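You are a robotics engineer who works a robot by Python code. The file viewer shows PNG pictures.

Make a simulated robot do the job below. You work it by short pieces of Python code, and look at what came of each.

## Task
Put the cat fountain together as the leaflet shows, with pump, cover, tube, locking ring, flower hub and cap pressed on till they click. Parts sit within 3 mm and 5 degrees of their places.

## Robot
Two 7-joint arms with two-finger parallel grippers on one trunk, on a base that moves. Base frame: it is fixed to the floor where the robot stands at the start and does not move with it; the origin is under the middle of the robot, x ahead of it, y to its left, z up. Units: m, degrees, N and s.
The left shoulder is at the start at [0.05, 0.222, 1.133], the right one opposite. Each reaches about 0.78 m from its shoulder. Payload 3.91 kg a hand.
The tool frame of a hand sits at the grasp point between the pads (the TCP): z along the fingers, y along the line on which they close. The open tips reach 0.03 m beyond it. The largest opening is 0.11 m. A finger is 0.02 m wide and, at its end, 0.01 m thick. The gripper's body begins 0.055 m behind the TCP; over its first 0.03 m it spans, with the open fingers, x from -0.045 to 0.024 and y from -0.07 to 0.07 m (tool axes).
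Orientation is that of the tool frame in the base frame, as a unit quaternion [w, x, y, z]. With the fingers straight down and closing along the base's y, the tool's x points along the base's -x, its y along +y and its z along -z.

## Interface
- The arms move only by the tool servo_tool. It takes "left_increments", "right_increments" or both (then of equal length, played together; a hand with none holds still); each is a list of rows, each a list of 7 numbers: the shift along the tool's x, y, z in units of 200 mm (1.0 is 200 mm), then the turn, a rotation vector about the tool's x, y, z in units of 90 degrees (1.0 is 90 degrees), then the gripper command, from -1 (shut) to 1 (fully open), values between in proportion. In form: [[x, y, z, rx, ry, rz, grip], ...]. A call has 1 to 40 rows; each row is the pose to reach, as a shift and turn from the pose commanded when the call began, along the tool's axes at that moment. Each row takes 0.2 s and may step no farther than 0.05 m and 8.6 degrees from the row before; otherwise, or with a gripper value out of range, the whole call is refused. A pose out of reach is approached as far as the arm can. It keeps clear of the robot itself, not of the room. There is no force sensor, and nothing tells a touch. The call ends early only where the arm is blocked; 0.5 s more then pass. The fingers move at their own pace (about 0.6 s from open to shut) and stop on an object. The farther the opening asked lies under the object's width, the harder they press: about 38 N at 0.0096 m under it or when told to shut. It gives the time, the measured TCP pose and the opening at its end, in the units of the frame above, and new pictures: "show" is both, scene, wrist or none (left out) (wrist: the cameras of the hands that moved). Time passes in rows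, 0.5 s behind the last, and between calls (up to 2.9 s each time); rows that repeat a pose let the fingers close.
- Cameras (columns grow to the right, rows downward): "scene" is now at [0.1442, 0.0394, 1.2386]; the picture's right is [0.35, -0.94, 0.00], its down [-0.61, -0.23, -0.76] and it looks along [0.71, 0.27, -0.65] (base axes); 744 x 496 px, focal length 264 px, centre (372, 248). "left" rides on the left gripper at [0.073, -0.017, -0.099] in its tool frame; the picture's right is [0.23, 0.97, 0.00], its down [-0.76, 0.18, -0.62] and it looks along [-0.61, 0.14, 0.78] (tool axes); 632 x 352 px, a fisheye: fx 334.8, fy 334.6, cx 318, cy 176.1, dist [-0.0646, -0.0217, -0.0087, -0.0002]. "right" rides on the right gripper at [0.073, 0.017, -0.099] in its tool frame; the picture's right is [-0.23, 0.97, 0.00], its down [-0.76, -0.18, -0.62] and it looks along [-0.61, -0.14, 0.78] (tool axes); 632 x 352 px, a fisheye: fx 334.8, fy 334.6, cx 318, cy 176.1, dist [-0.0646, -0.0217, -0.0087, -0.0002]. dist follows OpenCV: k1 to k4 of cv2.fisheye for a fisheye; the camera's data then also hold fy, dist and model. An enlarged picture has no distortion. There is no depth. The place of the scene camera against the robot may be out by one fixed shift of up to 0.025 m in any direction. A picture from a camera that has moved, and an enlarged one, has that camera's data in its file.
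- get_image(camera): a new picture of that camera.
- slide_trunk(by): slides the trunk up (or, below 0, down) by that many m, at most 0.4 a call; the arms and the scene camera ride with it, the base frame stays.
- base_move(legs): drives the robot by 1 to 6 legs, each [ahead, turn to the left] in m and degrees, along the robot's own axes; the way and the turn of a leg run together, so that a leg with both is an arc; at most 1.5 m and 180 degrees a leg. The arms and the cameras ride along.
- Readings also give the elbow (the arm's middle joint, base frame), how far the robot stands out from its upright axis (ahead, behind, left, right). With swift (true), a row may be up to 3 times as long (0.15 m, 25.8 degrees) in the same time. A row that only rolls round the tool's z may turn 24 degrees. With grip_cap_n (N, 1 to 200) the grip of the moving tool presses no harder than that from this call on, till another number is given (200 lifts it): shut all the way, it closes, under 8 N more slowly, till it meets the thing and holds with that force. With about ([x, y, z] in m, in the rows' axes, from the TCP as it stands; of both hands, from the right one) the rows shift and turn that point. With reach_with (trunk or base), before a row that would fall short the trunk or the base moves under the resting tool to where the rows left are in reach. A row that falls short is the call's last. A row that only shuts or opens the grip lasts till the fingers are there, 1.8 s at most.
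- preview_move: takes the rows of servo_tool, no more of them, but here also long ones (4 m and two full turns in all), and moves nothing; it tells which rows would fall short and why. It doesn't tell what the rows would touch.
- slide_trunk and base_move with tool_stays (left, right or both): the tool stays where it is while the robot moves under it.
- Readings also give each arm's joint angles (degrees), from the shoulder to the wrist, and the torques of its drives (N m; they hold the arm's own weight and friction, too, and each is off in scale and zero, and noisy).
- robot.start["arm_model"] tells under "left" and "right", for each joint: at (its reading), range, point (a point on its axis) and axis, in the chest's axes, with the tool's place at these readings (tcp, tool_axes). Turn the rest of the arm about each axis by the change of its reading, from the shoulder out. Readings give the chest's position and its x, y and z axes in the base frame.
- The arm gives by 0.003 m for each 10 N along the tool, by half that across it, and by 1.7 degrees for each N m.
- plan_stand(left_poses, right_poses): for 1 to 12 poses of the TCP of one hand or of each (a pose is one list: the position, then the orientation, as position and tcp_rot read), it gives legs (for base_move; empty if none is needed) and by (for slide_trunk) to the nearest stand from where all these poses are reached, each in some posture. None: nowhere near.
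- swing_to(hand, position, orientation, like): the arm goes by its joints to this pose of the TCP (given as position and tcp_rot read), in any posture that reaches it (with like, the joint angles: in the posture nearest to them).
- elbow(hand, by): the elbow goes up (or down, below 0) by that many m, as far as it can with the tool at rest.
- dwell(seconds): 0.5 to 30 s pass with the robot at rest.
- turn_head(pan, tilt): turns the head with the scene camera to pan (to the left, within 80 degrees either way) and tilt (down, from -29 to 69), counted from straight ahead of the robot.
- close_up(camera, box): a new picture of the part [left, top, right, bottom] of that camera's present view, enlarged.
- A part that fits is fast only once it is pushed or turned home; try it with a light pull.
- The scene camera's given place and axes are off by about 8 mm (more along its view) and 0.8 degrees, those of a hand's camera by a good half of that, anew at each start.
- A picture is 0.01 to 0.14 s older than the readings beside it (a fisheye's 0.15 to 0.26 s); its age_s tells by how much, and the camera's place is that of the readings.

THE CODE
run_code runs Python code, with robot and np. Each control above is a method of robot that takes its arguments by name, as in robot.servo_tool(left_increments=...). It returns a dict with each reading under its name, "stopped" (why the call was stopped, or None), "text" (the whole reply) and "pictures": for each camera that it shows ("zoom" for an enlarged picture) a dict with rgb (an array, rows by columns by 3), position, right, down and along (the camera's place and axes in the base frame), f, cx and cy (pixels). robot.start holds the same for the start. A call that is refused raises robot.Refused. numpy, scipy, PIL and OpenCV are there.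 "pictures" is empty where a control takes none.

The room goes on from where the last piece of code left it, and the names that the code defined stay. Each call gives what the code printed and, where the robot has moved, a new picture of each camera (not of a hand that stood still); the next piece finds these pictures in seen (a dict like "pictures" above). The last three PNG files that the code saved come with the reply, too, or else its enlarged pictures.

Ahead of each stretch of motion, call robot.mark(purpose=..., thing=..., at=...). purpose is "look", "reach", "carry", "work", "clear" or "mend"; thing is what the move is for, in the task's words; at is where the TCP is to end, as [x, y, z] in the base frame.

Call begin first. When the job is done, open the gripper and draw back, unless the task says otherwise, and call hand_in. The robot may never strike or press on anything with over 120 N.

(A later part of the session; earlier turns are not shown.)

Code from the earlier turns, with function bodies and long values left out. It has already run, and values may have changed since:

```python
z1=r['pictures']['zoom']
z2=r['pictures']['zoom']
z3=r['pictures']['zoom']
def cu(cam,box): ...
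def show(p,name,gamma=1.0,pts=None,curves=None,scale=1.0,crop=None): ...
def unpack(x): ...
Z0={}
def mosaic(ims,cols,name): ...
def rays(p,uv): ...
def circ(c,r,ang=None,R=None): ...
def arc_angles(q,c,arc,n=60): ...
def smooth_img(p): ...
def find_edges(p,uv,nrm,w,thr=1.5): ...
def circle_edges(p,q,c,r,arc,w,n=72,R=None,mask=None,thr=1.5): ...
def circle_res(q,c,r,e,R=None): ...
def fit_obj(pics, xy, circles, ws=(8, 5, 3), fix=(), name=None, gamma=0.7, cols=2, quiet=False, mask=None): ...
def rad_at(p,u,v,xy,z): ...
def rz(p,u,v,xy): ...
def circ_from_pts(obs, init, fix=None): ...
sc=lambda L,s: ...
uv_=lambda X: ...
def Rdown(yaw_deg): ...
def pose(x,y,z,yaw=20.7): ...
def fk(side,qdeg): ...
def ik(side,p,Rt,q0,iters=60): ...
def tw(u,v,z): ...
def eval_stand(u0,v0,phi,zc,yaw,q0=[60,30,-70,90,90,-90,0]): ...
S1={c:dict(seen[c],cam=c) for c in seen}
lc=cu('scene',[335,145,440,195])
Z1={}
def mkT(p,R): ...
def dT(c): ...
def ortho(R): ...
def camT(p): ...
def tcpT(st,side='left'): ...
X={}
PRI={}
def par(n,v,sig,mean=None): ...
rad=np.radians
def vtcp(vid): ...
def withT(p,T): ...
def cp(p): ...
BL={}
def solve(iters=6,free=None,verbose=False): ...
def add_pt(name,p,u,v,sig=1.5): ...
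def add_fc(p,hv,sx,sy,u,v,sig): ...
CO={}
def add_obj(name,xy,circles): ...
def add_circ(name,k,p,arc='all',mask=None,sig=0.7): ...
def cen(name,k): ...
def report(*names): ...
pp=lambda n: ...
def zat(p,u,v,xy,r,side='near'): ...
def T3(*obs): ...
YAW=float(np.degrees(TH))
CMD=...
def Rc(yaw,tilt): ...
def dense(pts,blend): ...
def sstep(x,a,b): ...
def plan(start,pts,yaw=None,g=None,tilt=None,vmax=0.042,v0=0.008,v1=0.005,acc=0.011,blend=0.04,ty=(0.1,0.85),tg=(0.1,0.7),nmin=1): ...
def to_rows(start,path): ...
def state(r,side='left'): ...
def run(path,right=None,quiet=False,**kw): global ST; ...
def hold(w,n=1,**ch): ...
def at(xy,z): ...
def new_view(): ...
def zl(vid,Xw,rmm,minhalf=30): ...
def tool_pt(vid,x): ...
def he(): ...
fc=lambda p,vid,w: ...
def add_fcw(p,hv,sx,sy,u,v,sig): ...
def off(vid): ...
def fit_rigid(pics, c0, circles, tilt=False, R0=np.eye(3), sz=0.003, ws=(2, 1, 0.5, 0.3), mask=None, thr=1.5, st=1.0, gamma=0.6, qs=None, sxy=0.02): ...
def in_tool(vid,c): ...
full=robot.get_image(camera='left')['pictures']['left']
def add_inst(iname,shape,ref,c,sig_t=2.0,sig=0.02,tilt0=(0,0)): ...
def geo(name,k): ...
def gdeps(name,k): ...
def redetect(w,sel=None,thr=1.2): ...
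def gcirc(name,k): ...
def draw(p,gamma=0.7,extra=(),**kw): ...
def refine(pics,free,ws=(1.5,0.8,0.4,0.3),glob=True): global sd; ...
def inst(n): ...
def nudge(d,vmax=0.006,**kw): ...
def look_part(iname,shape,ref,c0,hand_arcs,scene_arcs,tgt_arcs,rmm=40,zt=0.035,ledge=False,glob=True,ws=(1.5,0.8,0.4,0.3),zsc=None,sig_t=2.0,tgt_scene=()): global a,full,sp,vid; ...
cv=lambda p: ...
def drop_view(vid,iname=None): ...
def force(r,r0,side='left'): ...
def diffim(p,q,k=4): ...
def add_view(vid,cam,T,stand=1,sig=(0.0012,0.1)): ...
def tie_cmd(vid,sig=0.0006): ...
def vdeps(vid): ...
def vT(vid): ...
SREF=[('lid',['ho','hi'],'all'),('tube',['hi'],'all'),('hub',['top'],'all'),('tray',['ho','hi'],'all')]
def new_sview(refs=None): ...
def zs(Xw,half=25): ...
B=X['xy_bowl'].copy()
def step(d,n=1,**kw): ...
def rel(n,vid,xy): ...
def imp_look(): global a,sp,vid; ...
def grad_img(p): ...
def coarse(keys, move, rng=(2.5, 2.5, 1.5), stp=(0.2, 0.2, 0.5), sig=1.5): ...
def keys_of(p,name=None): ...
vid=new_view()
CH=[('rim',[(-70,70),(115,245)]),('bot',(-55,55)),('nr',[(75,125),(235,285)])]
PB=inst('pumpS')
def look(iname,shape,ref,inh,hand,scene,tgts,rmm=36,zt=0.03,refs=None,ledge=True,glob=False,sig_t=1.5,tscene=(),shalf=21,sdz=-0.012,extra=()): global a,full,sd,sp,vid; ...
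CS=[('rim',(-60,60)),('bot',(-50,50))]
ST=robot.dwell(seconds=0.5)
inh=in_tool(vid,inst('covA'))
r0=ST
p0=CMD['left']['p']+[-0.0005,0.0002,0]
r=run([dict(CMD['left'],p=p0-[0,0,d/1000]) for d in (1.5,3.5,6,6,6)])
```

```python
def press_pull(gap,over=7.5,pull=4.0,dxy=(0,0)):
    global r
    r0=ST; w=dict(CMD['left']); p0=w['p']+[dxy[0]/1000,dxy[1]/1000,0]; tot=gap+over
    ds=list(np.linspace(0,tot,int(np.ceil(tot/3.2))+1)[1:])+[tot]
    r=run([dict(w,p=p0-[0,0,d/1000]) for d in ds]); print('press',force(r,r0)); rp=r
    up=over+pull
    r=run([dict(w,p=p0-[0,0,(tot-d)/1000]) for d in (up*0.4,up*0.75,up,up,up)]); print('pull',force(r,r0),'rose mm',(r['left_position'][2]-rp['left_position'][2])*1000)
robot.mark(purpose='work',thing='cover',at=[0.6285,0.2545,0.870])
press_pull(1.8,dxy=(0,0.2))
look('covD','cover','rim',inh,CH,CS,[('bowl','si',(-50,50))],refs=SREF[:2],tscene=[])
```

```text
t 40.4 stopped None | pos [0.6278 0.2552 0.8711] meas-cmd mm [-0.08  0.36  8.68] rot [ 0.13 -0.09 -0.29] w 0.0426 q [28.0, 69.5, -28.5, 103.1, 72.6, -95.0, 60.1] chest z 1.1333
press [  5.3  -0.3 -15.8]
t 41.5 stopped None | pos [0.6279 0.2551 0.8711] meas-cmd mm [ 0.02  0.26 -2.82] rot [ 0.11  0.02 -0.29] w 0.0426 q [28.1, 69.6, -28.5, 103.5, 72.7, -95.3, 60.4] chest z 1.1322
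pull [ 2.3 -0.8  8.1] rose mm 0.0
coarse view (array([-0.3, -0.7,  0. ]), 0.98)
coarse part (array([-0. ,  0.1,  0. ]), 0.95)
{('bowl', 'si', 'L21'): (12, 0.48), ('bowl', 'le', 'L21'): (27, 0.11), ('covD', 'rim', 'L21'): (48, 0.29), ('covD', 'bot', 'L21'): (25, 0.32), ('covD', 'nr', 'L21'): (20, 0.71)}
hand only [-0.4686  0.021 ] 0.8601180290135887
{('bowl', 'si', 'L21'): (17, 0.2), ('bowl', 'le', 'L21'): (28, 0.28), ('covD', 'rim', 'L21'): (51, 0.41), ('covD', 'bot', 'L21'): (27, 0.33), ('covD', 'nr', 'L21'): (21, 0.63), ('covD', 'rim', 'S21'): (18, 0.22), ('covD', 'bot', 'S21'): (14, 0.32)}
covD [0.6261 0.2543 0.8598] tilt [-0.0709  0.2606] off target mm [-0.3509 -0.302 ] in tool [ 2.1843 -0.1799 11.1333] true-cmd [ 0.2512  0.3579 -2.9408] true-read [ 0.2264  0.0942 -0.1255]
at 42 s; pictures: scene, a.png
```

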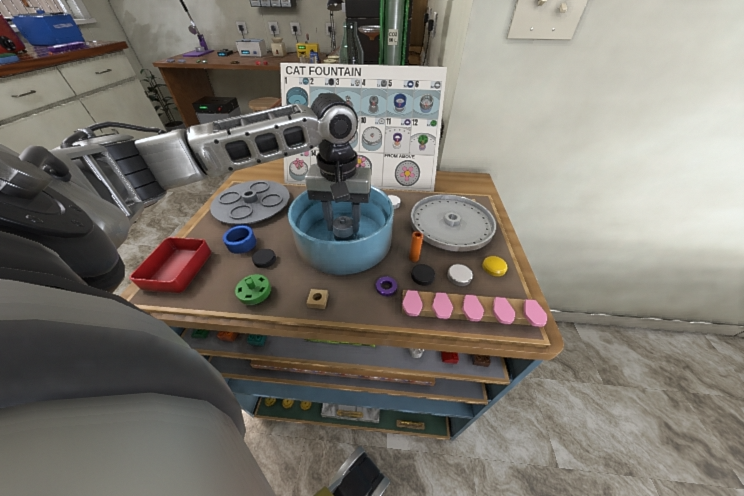

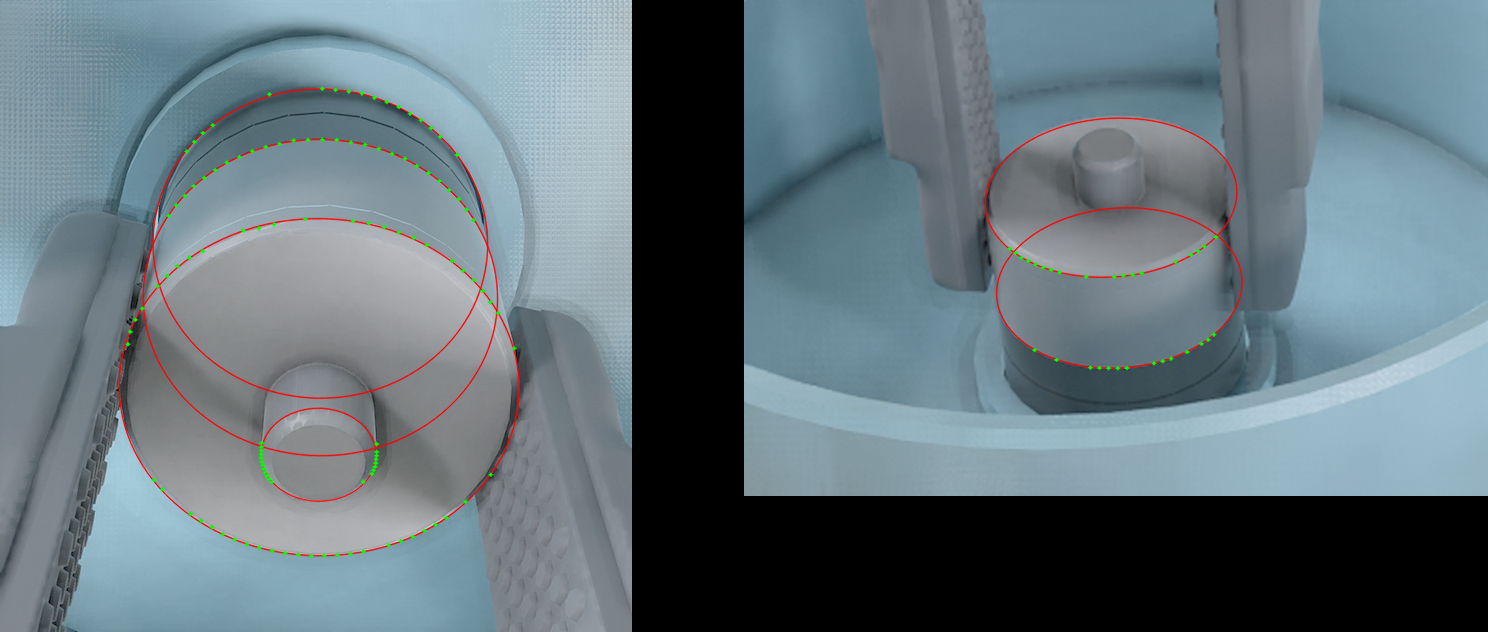

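```python
def forget(*inames):
    for n in inames:
        for k in [k for k in CO if k[0]==n]: CO.pop(k); BL.pop(k,None)
        X.pop('i_'+n,None); PRI.pop('i_'+n,None)
COVZ=inst('covD')[2]
forget('covA','covB','covC','covD','covG')
for v in ('L17','L18','L19','L20','L21','L15'): drop_view(v)
for k in [k for k in CO if k[0]=='sponge']: CO.pop(k); BL.pop(k)
par('sponge.ho',[0.0297,0.8368],[0.002,0.005]); par('sponge.bot',[0.0297,0.8112],[0.002,0.005])
add_circ('sponge','hi',Z0['sponge'][1]); add_circ('sponge','ho',Z0['sponge'][1]); add_circ('sponge','bot',Z0['sponge'][1],(-60,60))
for p in (Z0['sponge'][0],Z1['sponge']['scene']):
    add_circ('sponge','hi',p,(120,240)); add_circ('sponge','ho',p,(-70,70)); add_circ('sponge','bot',p,(-60,60))
for w in (0.7,0.5,0.4): redetect(w,lambda k,o:k[0]=='sponge'); solve(3,free=['xy_sponge','sponge.hi','sponge.ho','sponge.bot'])
report('sponge'); sxy=X['xy_sponge'].copy()
def release(thing,g,relax=0.0,up=0.95):
    robot.mark(purpose='clear',thing=thing,at=[float(CMD['left']['p'][0]),float(CMD['left']['p'][1]),up])
    w=dict(CMD['left']); rows=[]
    if relax: w['p']=w['p']-[0,0,relax/1000]; rows.append(dict(w))
    return run(rows+[dict(w,g=g)],quiet=True)
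release('cover',0.056,relax=3.0)
robot.mark(purpose='reach',thing='blue ring',at=[float(sxy[0]),float(sxy[1]),0.847])
path=plan(CMD['left'],[at(CMD['left']['p'],0.95),at(sxy,0.95),at(sxy,0.847)],g=0.074,blend=[0.04,0.05],tg=(0.25,0.7),v1=0.004)
path+=hold(path[-1],1,g=0.0)
r=run(path,grip_cap_n=20)
vid=new_view(); sv,pics=new_sview(SREF[:2]); a=zl(vid,tool_pt(vid,[0,0,0.018]),40); sp=zs(at(B,0.85),21)
add_inst('spG','sponge','ho',tool_pt(vid,[0,0,0.010]))
SH=[('ho',[(-70,70),(115,245)]),('hi','all'),('bot',(-50,50))]
for k,ar in SH: add_circ('spG',k,a,ar)
print(coarse(keys_of(a),'spG',rng=(3,1.5,2)))
refine([a],['i_spG'],ws=(0.4,0.3),glob=False); rel('spG',vid,sxy); inh=in_tool(vid,inst('spG'))
add_inst('covS','cover','rim',at(PB,COVZ),sig_t=0.1,sig=[0.0003,0.0003,0.0005])
for k,ar in [('rim',(-75,75)),('bot',(-70,70))]: add_circ('covS',k,sp,ar)
refine([sp],['i_covS'],ws=(0.6,0.4),glob=False); rel('covS',vid,PB)
mosaic([draw(a),draw(sp)],2,'a.png')
```

```text
sponge [0.5161 0.444 ] hi(r 22.66 z 837.1) ho(r 29.38 z 837.0) bot(r 29.45 z 811.4)
t 46.2 stopped None | pos [0.5164 0.4434 0.8479] meas-cmd mm [ 0.3  -0.58  0.9 ] rot [ 0.02 -0.11  0.05] w 0.0579 q [29.5, 111.9, -68.9, 104.7, 102.4, -50.2, 30.8] chest z 1.1323
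(array([-0.8, -0.5,  1. ]), 0.95)
{('spG', 'ho', 'L22'): (57, 0.32), ('spG', 'hi', 'L22'): (84, 0.17), ('spG', 'bot', 'L22'): (22, 0.28)}
spG [0.5155 0.4428 0.8392] tilt [0.5905 0.0467] off target mm [-0.6099 -1.2083] in tool [ 1.0978 -0.2509  8.7246] true-cmd [ 0.3044 -0.5787  0.9   ] true-read [0. 0. 0.]
{('covS', 'rim', 'S22'): (25, 0.4), ('covS', 'bot', 'S22'): (27, 0.47)}
covS [0.6264 0.2544 0.8595] tilt [-0.0242  0.0567] off target mm [-0.119  -0.1786] in tool [ -33.7642 -216.0554  -11.4664] true-cmd [ 0.3044 -0.5787  0.9   ] true-read [0. 0. 0.]
at 46 s; pictures: scene, left, a.png
```

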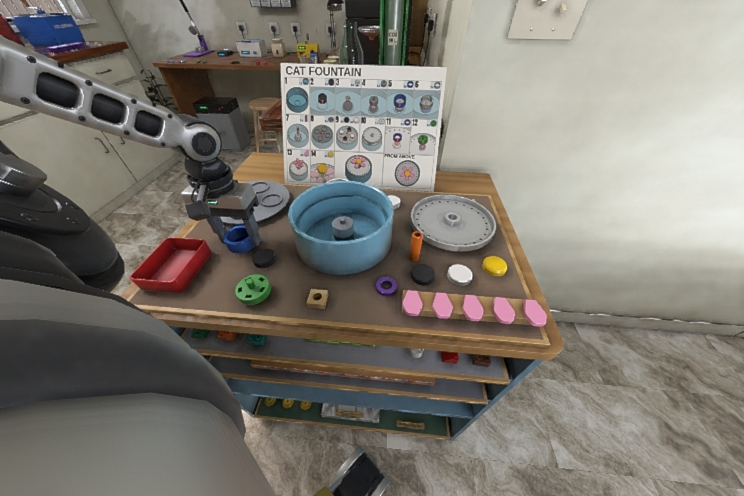

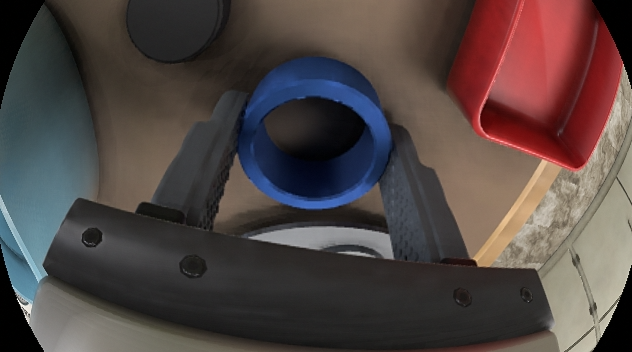

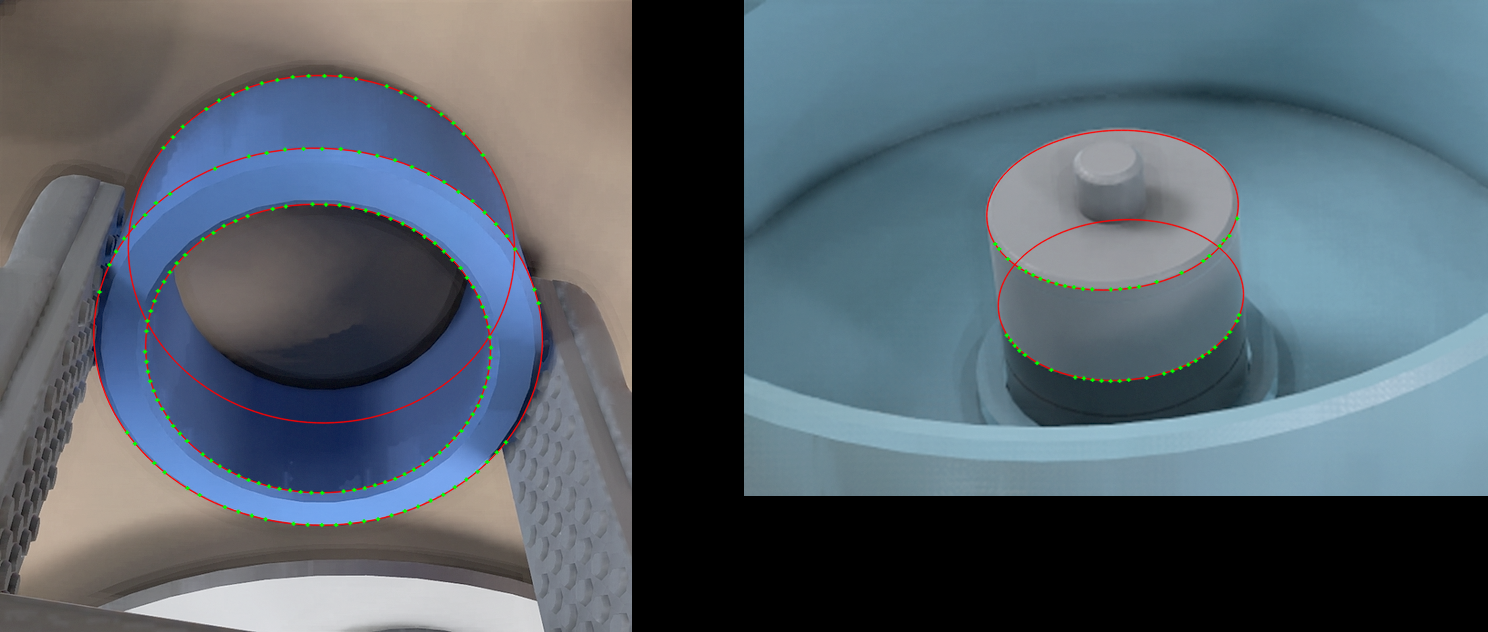

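```python
def carry(thing,tgt,final_z,zc=0.965,yaw=None,holdn=3,**kw):
    robot.mark(purpose='carry',thing=thing,at=[float(tgt[0]),float(tgt[1]),float(final_z)])
    k=dict(blend=[0.045,0.04],ty=(0.25,0.8),v1=0.003); k.update(kw)
    path=plan(CMD['left'],[at(CMD['left']['p'],zc),at(tgt,zc),tgt],yaw=yaw,**k); path+=hold(path[-1],holdn)
    return run(path)
PB=(inst('pumpS')+at(inst('covS'),inst('pumpS')[2]))/2
tgt=at(PB,0.8905)-Rdown(YAW)@inh-[0.0003,0.0005,0]
r=carry('blue ring',tgt,tgt[2]-0.040)
SS=[('ho',(-60,60)),('hi',(130,230)),('bot',(-50,50))]
look('spA','sponge','ho',inh,SH,SS,[('covS','rim',(130,230)),('bowl','so',(-40,40))],refs=SREF[:2],tscene=[('covS','bot',(-50,50))],rmm=42,shalf=24)
```

```text
t 49.7 stopped None | pos [0.6277 0.2545 0.9   ] meas-cmd mm [ 0.64 -0.12  0.78] rot [-0.02  0.11 -0.06] w 0.0579 q [33.5, 71.5, -30.4, 104.4, 76.2, -98.1, 61.5] chest z 1.1318
coarse view (array([-1.3, -0.5,  0. ]), 0.97)
coarse part (array([-0. , -0.1,  0. ]), 0.95)
{('covS', 'rim', 'L23'): (22, 0.13), ('bowl', 'so', 'L23'): (2, 0.71), ('bowl', 'le', 'L23'): (22, 0.27), ('spA', 'ho', 'L23'): (50, 0.23), ('spA', 'hi', 'L23'): (82, 0.28), ('spA', 'bot', 'L23'): (23, 0.37)}
hand only [ 1.4841 -0.2534] 0.8912824080667026
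{('covS', 'rim', 'L23'): (18, 0.38), ('bowl', 'so', 'L23'): (4, 0.81), ('bowl', 'le', 'L23'): (27, 0.35), ('spA', 'ho', 'L23'): (54, 0.36), ('spA', 'hi', 'L23'): (81, 0.21), ('spA', 'bot', 'L23'): (21, 0.37), ('spA', 'ho', 'S23'): (18, 0.14), ('spA', 'hi', 'S23'): (19, 0.11), ('spA', 'bot', 'S23'): (20, 0.14), ('covS', 'bot', 'S23'): (20, 0.17)}
spA [0.628  0.2542 0.8913] tilt [0.5806 0.3723] off target mm [ 1.6159 -0.3055] in tool [ 1.0691 -0.2946  8.8344] true-cmd [1.8982 0.2206 0.9477] true-read [1.2625 0.3377 0.1723]
at 50 s; pictures: scene, left, a.png
```

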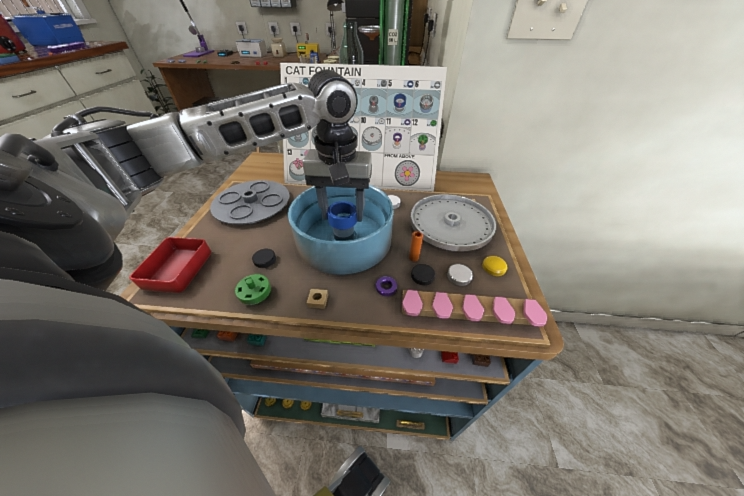

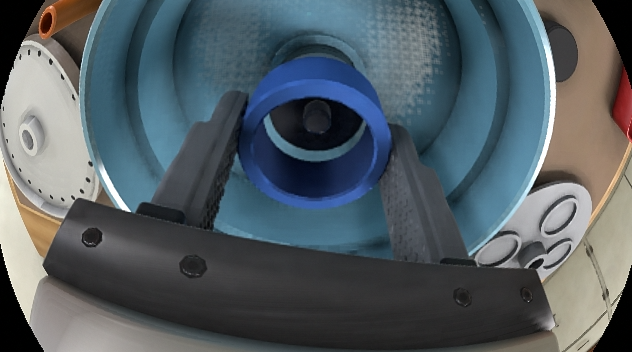

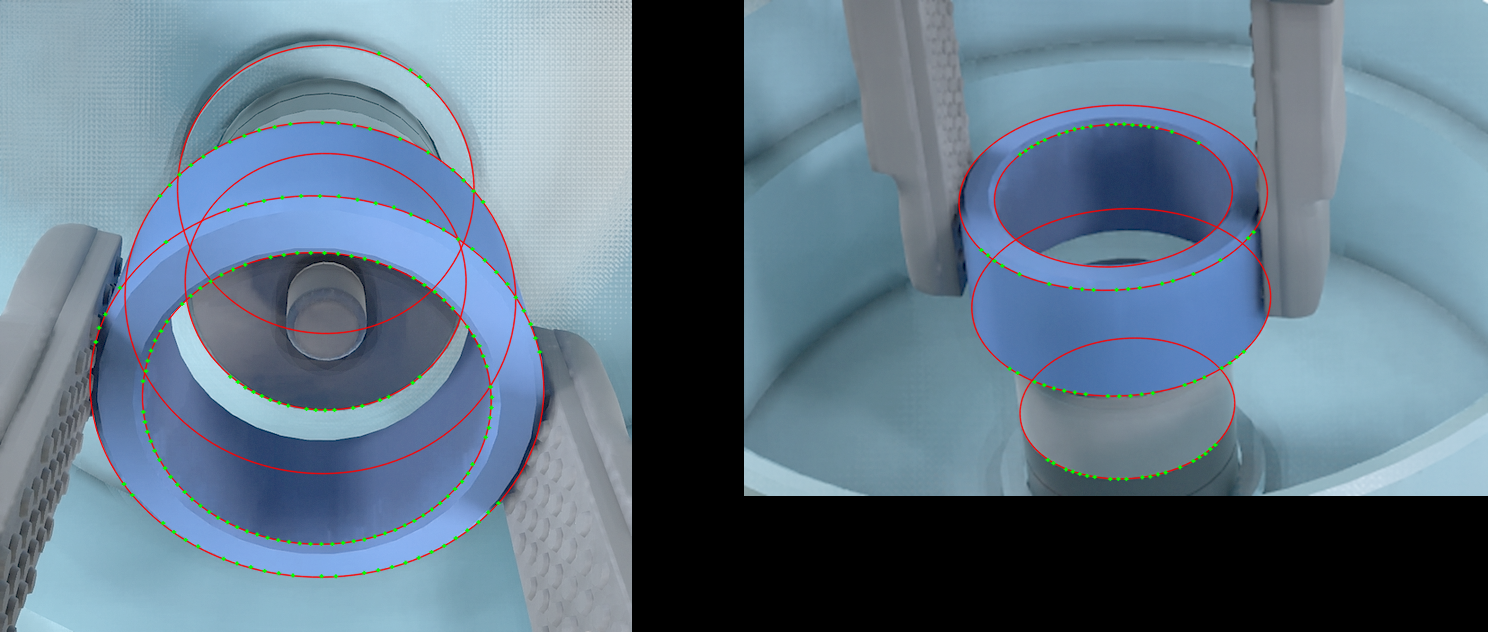

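```python
r0=ST; p0=CMD['left']['p']+[-0.001,0.0,0]
r=run([dict(CMD['left'],p=p0-[0,0,d/1000]) for d in (1.5,4,7,10)]); f=force(r,r0); print(f)
if f[2]>-3 and r['left_position'][2]-CMD['left']['p'][2]<0.003:
    r=run([dict(CMD['left'],p=p0-[0,0,d/1000]) for d in (16,24,31,36,39.5,41.5,41.5,41.5)]); print(force(r,r0))
inh=in_tool(vid,inst('spA'))
look('spB','sponge','ho',inh,SH,[('ho',(-60,60))],[('covS','rim',[(-70,70),(115,245)])],refs=SREF[:2],tscene=[('covS','rim',(-60,60))],rmm=42,shalf=24)
```

```text
t 51.2 stopped None | pos [0.6272 0.2544 0.8901] meas-cmd mm [ 1.14 -0.22  0.88] rot [-0.02  0.11 -0.06] w 0.0579 q [32.1, 71.5, -30.7, 104.6, 75.6, -96.5, 61.7] chest z 1.1317
[-0.8 -0.4  0.2]
t 52.9 stopped None | pos [0.6259 0.254  0.8596] meas-cmd mm [-0.16 -0.62  1.88] rot [ 0.02 -0.11  0.05] w 0.0579 q [28.7, 70.7, -32.1, 103.5, 73.1, -92.0, 61.2] chest z 1.1318
[-2.8 -1.2 -2.3]
coarse view (array([-0.7, -0.3,  0.5]), 0.97)
coarse part (array([-0. , -0.1,  0.2]), 0.73)
{('covS', 'rim', 'L24'): (45, 0.49), ('bowl', 'le', 'L24'): (21, 0.24), ('spB', 'ho', 'L24'): (41, 0.28), ('spB', 'hi', 'L24'): (40, 0.27), ('spB', 'bot', 'L24'): (20, 0.28)}
hand only [-0.7541 -0.7755] 0.8503386371293745
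{('covS', 'rim', 'L24'): (47, 0.5), ('bowl', 'le', 'L24'): (25, 0.29), ('spB', 'ho', 'L24'): (39, 0.31), ('spB', 'hi', 'L24'): (35, 0.3), ('spB', 'bot', 'L24'): (20, 0.34), ('spB', 'ho', 'S24'): (25, 0.16), ('covS', 'rim', 'S24'): (22, 0.12)}
spB [0.6256 0.2537 0.8505] tilt [0.6668 0.147 ] off target mm [-0.7912 -0.7906] in tool [ 1.074  -0.2781  8.8533] true-cmd [ 0.4767 -0.2869  1.6197] true-read [ 0.641   0.3301 -0.2558]
at 53 s; pictures: scene, left, a.png
```

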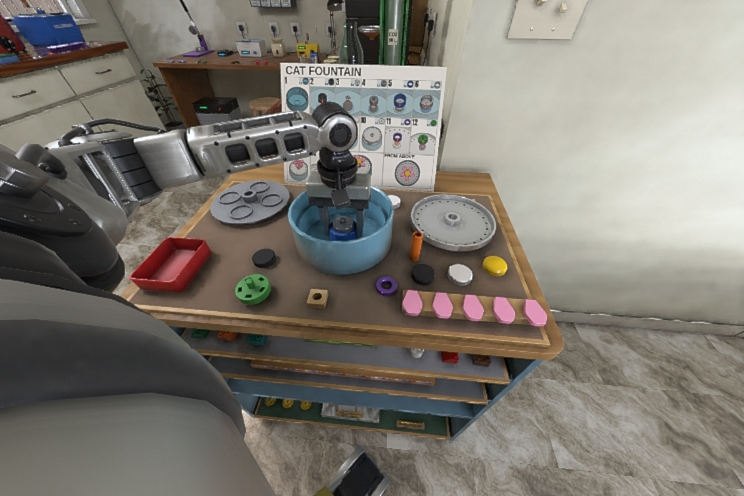

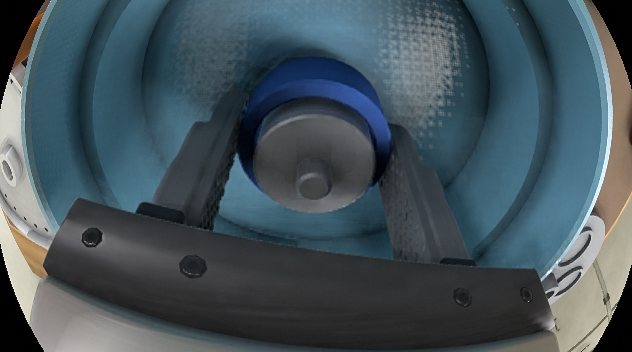

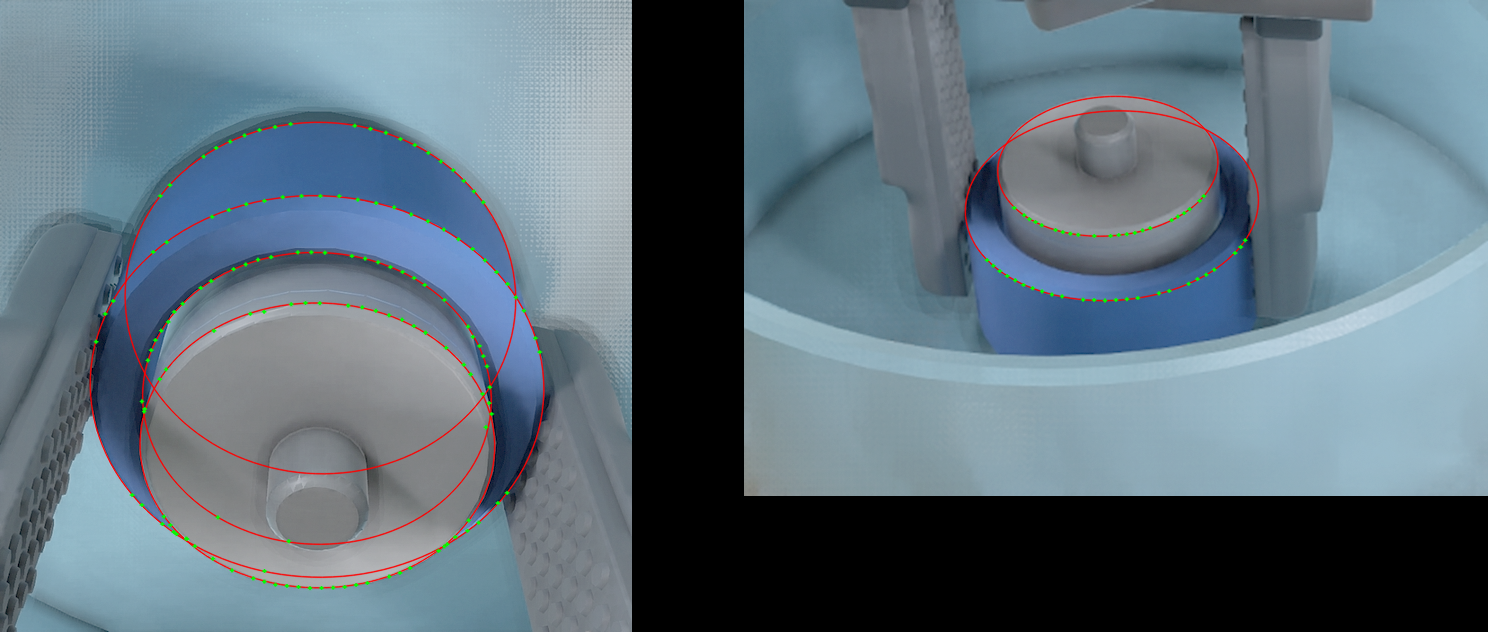

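```python
forget('spG','spA','spB'); drop_view('L23'); drop_view('L24')
for nm,o0,o1,oL in [('TL',(z1,54,20),(S1['scene'],281,63),None),('TR',None,(S1['scene'],446.5,67),None)]:
    pass
X_=T3((z1,54,20),(S1['scene'],281,63.5),(S1['left'],537,301)); print('top left',X_,uv_(X_[0]))
X_=T3((z1,72,71),(S1['scene'],285.5,77)); print(X_,uv_(X_[0]))
X_=T3((z2,464,53),(S1['left'],511,123),(Z1['tray']['scene'],626,176)); print('bottom left',X_,uv_(X_[0]))
X_=T3((z3,290,56),(S1['left'],281,203),(lc,1120/1.6,645/1.6)); print('bottom right',X_,uv_(X_[0]))
add_obj('cage',[0.7659,0.3546],dict(ho=(0.0349,0.841),hi=(0.0308,0.841)))
add_circ('cage','ho',Z1['cage']['left'],(-60,200)); add_circ('cage','hi',Z1['cage']['left'],(-100,200)); add_circ('cage','ho',lc,(150,185))
PRI['cage.ho'][1][1]=0.0005
for w in (1,0.6,0.4): redetect(w,lambda k,o:k[0]=='cage'); solve(3,free=['xy_cage','cage.ho','cage.hi'])
report('cage'); print(uv_(X['xy_cage']))
# hand outline seen from the scene camera when it was at the far left
p=cu('scene',[290,95,400,215]); show(p,'a.png',0.7,scale=1.5)
```

```text
top left (array([0.8282, 0.5081, 1.082 ]), [21.8, 9.8, 31.6]) [0.9561 0.1732]
(array([0.8968, 0.5781, 1.0352]), [0.3, 0.3]) [1.0454 0.2135]
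bottom left (array([0.7549, 0.5294, 0.8083]), [1.3, 2.9, 1.8]) [0.8955 0.2196]
bottom right (array([0.9017, 0.1379, 0.8104]), [0.5, 1.3, 0.9]) [ 0.8903 -0.1986]
cage [0.7658 0.3539] ho(r 34.84 z 841.3) hi(r 30.74 z 841.2)
[0.842  0.0521]
at 53 s; pictures: a.png
```

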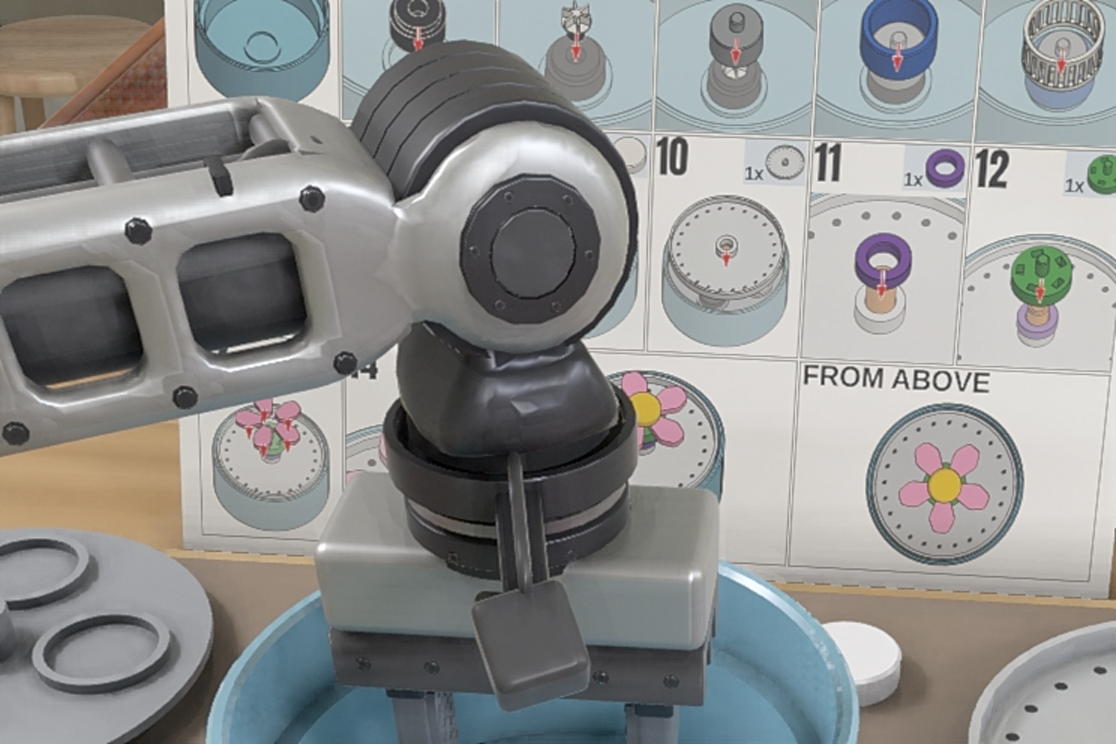

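```python
gxy=X['xy_cage'].copy()
release('blue ring',0.072)
robot.mark(purpose='reach',thing='cage',at=[float(gxy[0]),float(gxy[1]),0.847])
path=plan(CMD['left'],[at(CMD['left']['p'],0.95),at(gxy,0.95),at(gxy,0.847)],g=0.086,blend=[0.035,0.035],tg=(0.25,0.7),v1=0.004)
path+=hold(path[-1],1,g=0.0)
r=run(path,grip_cap_n=20)
vid=new_view(); a=zl(vid,tool_pt(vid,[0,0,0.016]),46)
par('cage.bot',[0.03484,0.8107],[0.0005,0.002])
add_inst('cgG','cage','ho',tool_pt(vid,[0,0,0.006]))
GH=[('ho',[(-70,70),(115,245)]),('hi','all')]
for k,ar in GH: add_circ('cgG',k,a,ar)
print(coarse(keys_of(a),'cgG',rng=(3.4,1.6,3)))
refine([a],['i_cgG'],ws=(0.4,0.3),glob=False); rel('cgG',vid,gxy); inh=in_tool(vid,inst('cgG'))
mosaic([draw(a,extra=[gcirc('cgG','bot')])],1,'a.png')
```

```text
t 57.5 stopped None | pos [0.7668 0.3535 0.8487] meas-cmd mm [ 1.03 -0.4   1.7 ] rot [ 0.02 -0.11  0.05] w 0.0667 q [56.3, 51.9, -39.6, 46.3, 60.1, -91.4, 23.1] chest z 1.1344
(array([-1.8, -0.6,  3. ]), 0.89)
{('cgG', 'ho', 'L25'): (56, 0.23), ('cgG', 'hi', 'L25'): (79, 0.15)}
cgG [0.7648 0.3528 0.8463] tilt [-0.1714  0.029 ] off target mm [-0.9737 -1.0982] in tool [2.1223 0.0822 2.4235] true-cmd [ 1.0285 -0.4042  1.7   ] true-read [0. 0. 0.]
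at 58 s; pictures: scene, left, a.png
```

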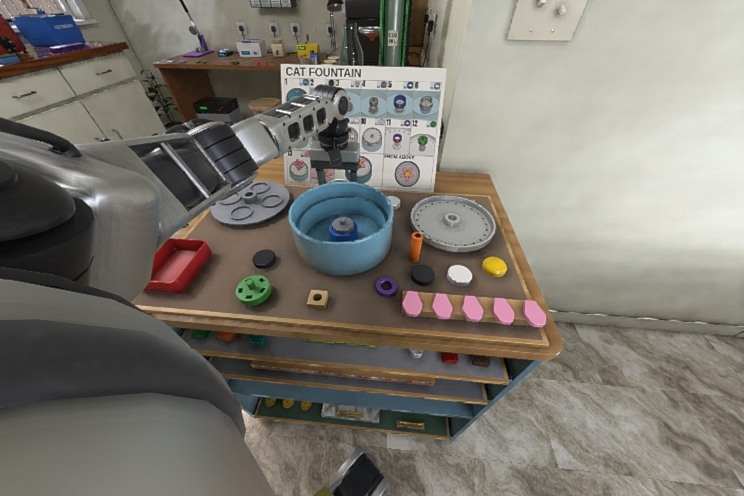

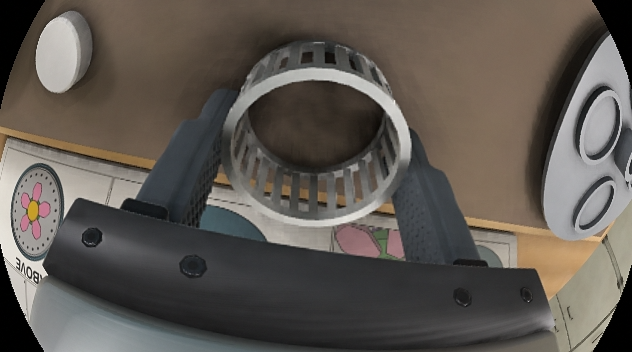

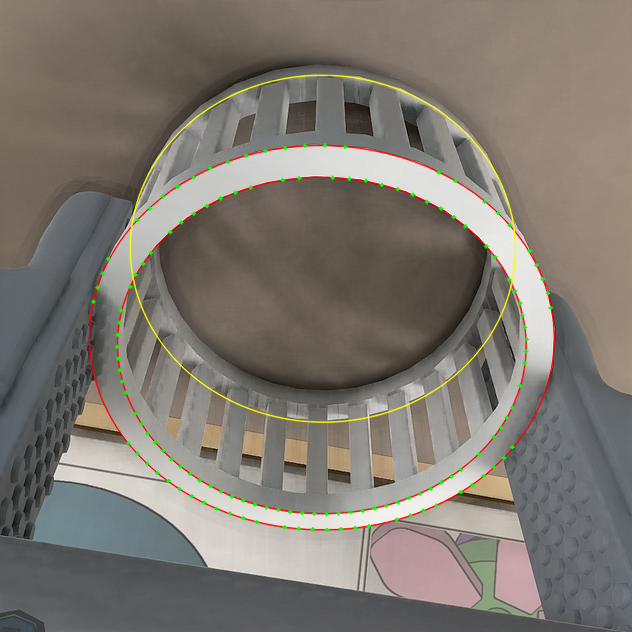

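```python
PRI['cage.ho'][1][1]=0.01; tie_cmd(vid,0.001)
PRI['cage.bot']=(np.array([0.0345,0.8105]),np.array([0.002,0.0004])); X['cage.bot'][1]=0.8105
X['cage.ho'][1]=X['cage.hi'][1]=0.8445
BL['cage_r']=(['cage.bot','cage.ho','cage.hi','i_cgG'],lambda:np.array([(X['cage.bot'][0]-X['cage.ho'][0])/0.00003,(X['cage.hi'][1]-X['cage.ho'][1])/0.00003,(X['i_cgG'][2]-X['cage.ho'][1])/0.0001]),1)
add_circ('cgG','bot',a,(-45,45))
fr=['xy_cage','cage.ho','cage.hi','cage.bot','i_cgG','v_'+vid]
solve(8,free=fr); refine([a],fr,ws=(0.8,0.5,0.3),glob=False); report('cage'); rel('cgG',vid,gxy); inh=in_tool(vid,inst('cgG')); im0=draw(a)
Hg=X['cage.ho'][1]-X['cage.bot'][1]
add_inst('spS','sponge','ho',at(PB,0.8503)); sv,pics=new_sview(SREF[:2]); sp=zs(at(B,0.85),21)
PRI['i_spS'][1][2:]=[0.0003,rad(0.1),rad(0.1)]
add_circ('spS','ho',sp,(-100,100)); add_circ('covS','rim',sp,(-75,75)); refine([sp],['i_spS'],ws=(1,0.6,0.4),glob=False); rel('spS',vid,PB)
mosaic([im0,draw(sp)],2,'b.png')
```

```text
{('cgG', 'ho', 'L25'): (59, 0.25), ('cgG', 'hi', 'L25'): (82, 0.18), ('cgG', 'bot', 'L25'): (20, 0.38)}
cage [0.7656 0.3538] ho(r 34.80 z 841.5) hi(r 30.73 z 841.5) bot(r 34.80 z 810.4)
cgG [0.7641 0.3527 0.845 ] tilt [-0.1976  0.0668] off target mm [-1.6845 -1.1982] in tool [2.2024 0.0676 2.3252] true-cmd [ 0.3872 -0.4614  0.3274] true-read [-0.6412 -0.0573 -1.3726]
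{('spS', 'ho', 'S25'): (44, 0.17), ('covS', 'rim', 'S25'): (29, 0.18)}
spS [0.6255 0.254  0.8503] tilt [-0.0039  0.0005] off target mm [-0.9237 -0.5052] in tool [167.1786 -41.5296  -3.2941] true-cmd [ 0.3872 -0.4614  0.3274] true-read [-0.6412 -0.0573 -1.3726]
at 58 s; pictures: b.png
```

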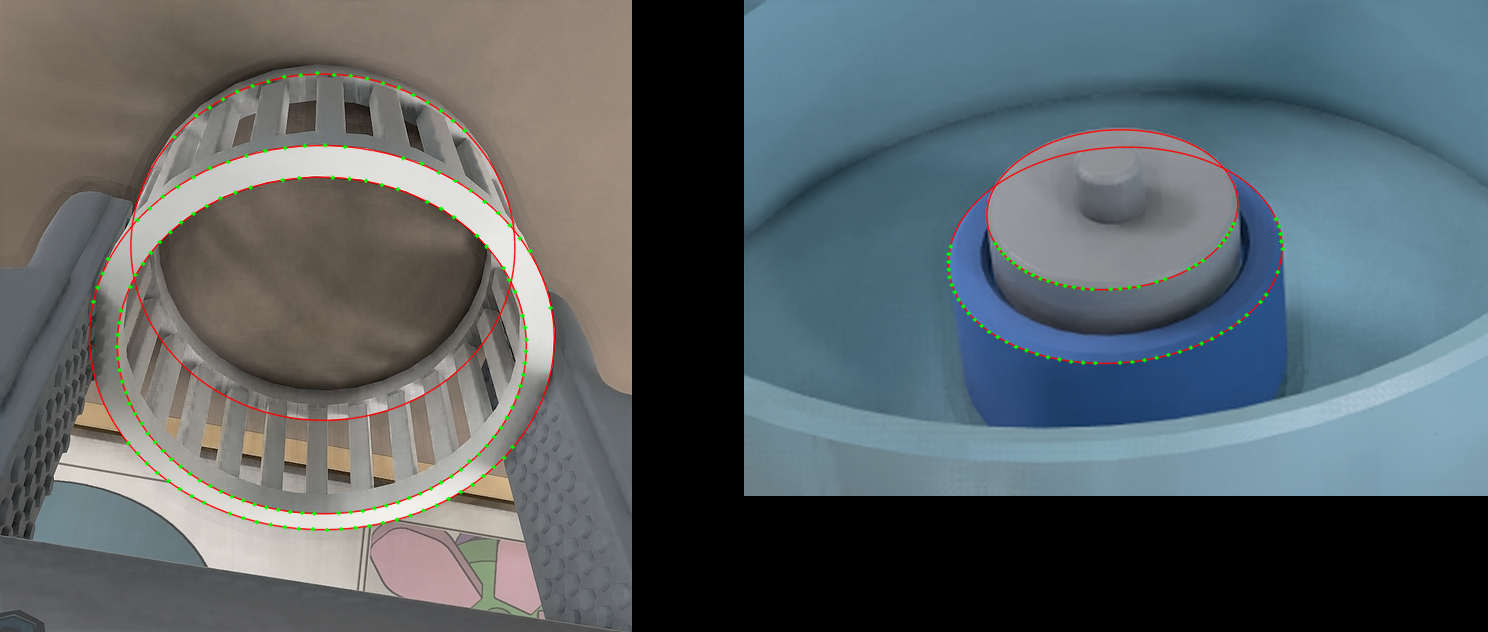

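```python
BL.pop('cage_r'); forget('cgG')
for k in [k for k in CO if k[0]=='cage']: CO.pop(k); BL.pop(k)
par('cage.ho',[0.0347,0.8445],[0.0003,1e-6]); par('cage.hi',[0.03064,0.8445],[0.0003,1e-6]); par('cage.bot',[0.0347,0.8105],[0.0003,0.0005])
inh=np.array([0.0024,0.00005,0.002])
SPX=inst('spS'); aim=(SPX[:2]*0.7+PB[:2]*0.3)
tgt=at(aim,0.8515+0.004+0.034)-Rdown(YAW)@inh-[0.0006,0.0,0.0005]
r=carry('cage',tgt,0.854,zc=0.962,blend=[0.035,0.035])
GS=[('ho',[(-60,60),(130,230)]),('hi',[(-60,60),(130,230)])]
look('cgA','cage','ho',inh,GH,GS,[('covS','rim',(120,240)),('spS','ho',(140,220))],refs=SREF[:2],tscene=[('spS','ho',(-50,50))],rmm=46,shalf=26)
refine([a,sp,full],['v_'+vid,'i_cgA','cage.ho','cage.hi'],ws=(0.4,0.3),glob=False); rel('cgA',vid,SPX); report('cage')
mosaic([draw(a,extra=[gcirc('cgA','bot')]),draw(sp,extra=[gcirc('cgA','bot')])],2,'a.png')
```

```text
t 60.6 stopped None | pos [0.6279 0.2554 0.8908] meas-cmd mm [ 0.46  0.44 -0.2 ] rot [ 0.02 -0.11 -0.06] w 0.0667 q [39.5, 74.7, -40.8, 104.5, 78.5, -92.6, 62.2] chest z 1.1324
coarse view (array([-0.1, -0.3,  0.5]), 0.97)
coarse part (array([ 0.2, -0. ,  0. ]), 0.97)
{('covS', 'rim', 'L26'): (25, 0.62), ('spS', 'ho', 'L26'): (20, 0.3), ('bowl', 'le', 'L26'): (27, 0.26), ('cgA', 'ho', 'L26'): (60, 0.26), ('cgA', 'hi', 'L26'): (86, 0.22)}
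hand only [-0.9584  0.1219] 0.8888027432082414
{('covS', 'rim', 'L26'): (26, 0.37), ('spS', 'ho', 'L26'): (19, 0.34), ('bowl', 'le', 'L26'): (24, 0.39), ('cgA', 'ho', 'L26'): (57, 0.32), ('cgA', 'hi', 'L26'): (77, 0.32), ('cgA', 'ho', 'S26'): (35, 0.23), ('cgA', 'hi', 'S26'): (39, 0.17), ('spS', 'ho', 'S26'): (3, 0.46)}
cgA [0.6253 0.2546 0.8895] tilt [-0.5267  0.3705] off target mm [-1.1692  0.0812] in tool [ 2.4906 -0.0219  1.6172] true-cmd [0.136  0.5322 0.1093] true-read [-0.3238  0.0876  0.3093]
{('covS', 'rim', 'L26'): (23, 0.64), ('spS', 'ho', 'L26'): (17, 0.23), ('bowl', 'le', 'L26'): (27, 0.23), ('cgA', 'ho', 'L26'): (63, 0.27), ('cgA', 'hi', 'L26'): (84, 0.24), ('cgA', 'ho', 'S26'): (52, 0.16), ('cgA', 'hi', 'S26'): (43, 0.1), ('spS', 'ho', 'S26'): (3, 0.46)}
cgA [0.6249 0.2542 0.89  ] tilt [-0.1728  0.1062] off target mm [-0.6464  0.1849] in tool [ 3.0359 -0.1412  0.9544] true-cmd [ 0.1999  0.438  -0.0768] true-read [-0.2598 -0.0066  0.1232]
cage [0.7656 0.3538] ho(r 34.34 z 844.5) hi(r 30.32 z 844.5) bot(r 34.70 z 810.5)
at 61 s; pictures: scene, left, a.png
```

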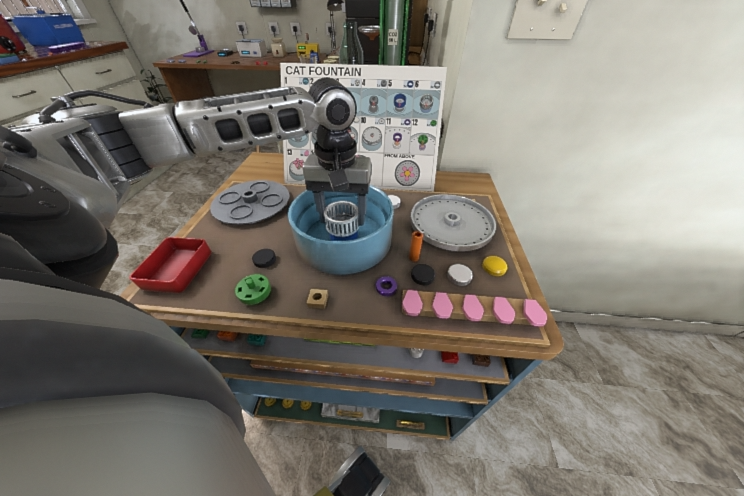

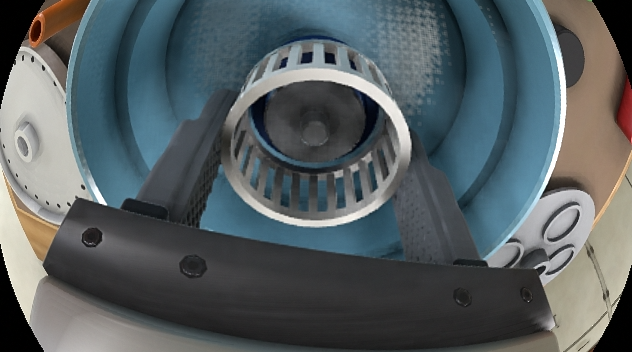

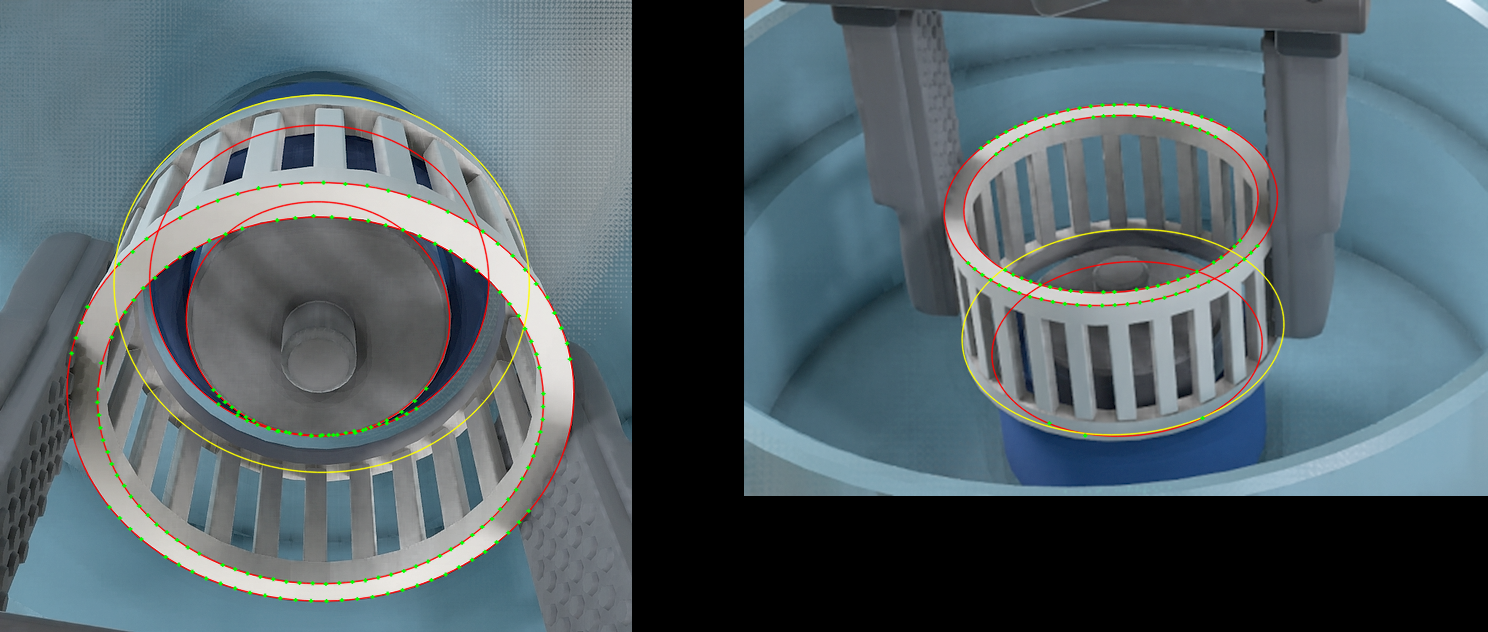

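```python
r0=ST; p0=CMD['left']['p']+[0.0008,0.0,0]; inh=in_tool(vid,inst('cgA'))
r=run([dict(CMD['left'],p=p0-[0,0,d/1000]) for d in (1.5,4,7,9)]); f=force(r,r0); print(f)
if f[2]>-3 and r['left_position'][2]-CMD['left']['p'][2]<0.003:
    r=run([dict(CMD['left'],p=p0-[0,0,d/1000]) for d in (15,22,28,32.5,35.5,37.3,37.3,37.3)]); print(force(r,r0))
look('cgB','cage','ho',inh,[('ho',(-70,70)),('hi',(-70,70))],[('ho',(-60,60)),('hi',(-60,60))],[('covS','rim',[(-70,70),(115,245)])],refs=SREF[:2],tscene=[('covS','rim',(-60,60))],rmm=46,shalf=24)
```

```text
t 61.7 stopped None | pos [0.6283 0.2561 0.8839] meas-cmd mm [0.06 1.14 1.9 ] rot [ 0.02 -0.11  0.05] w 0.0667 q [38.6, 74.6, -41.2, 104.2, 77.9, -91.3, 62.1] chest z 1.1324
[ 0.5 -0.4 -0.8]
t 63.4 stopped None | pos [0.6279 0.2554 0.8557] meas-cmd mm [-0.34  0.44  2.  ] rot [ 0.02 -0.11  0.05] w 0.0667 q [36.0, 73.3, -42.5, 102.8, 75.6, -87.8, 61.8] chest z 1.1322
[ 2.4 -0.4 -2.6]
coarse view (array([0.1, 0.5, 0.5]), 0.98)
coarse part (array([-0.1,  0.2, -0.2]), 0.99)
{('covS', 'rim', 'L27'): (48, 0.29), ('bowl', 'le', 'L27'): (22, 0.4), ('cgB', 'ho', 'L27'): (30, 0.32), ('cgB', 'hi', 'L27'): (33, 0.26)}
hand only [-1.4666 -0.8479] 0.8542585933503718
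{('covS', 'rim', 'L27'): (53, 0.33), ('bowl', 'le', 'L27'): (22, 0.46), ('cgB', 'ho', 'L27'): (27, 0.36), ('cgB', 'hi', 'L27'): (30, 0.28), ('cgB', 'ho', 'S27'): (26, 0.11), ('cgB', 'hi', 'S27'): (27, 0.14), ('covS', 'rim', 'S27'): (22, 0.14)}
cgB [0.625  0.2536 0.8547] tilt [ 0.1234 -0.13  ] off target mm [-1.4515 -0.889 ] in tool [ 3.0136 -0.1276  0.8306] true-cmd [-0.4991 -0.1456  1.8028] true-read [-0.1588 -0.5902 -0.1972]
at 63 s; pictures: scene, left, a.png
```

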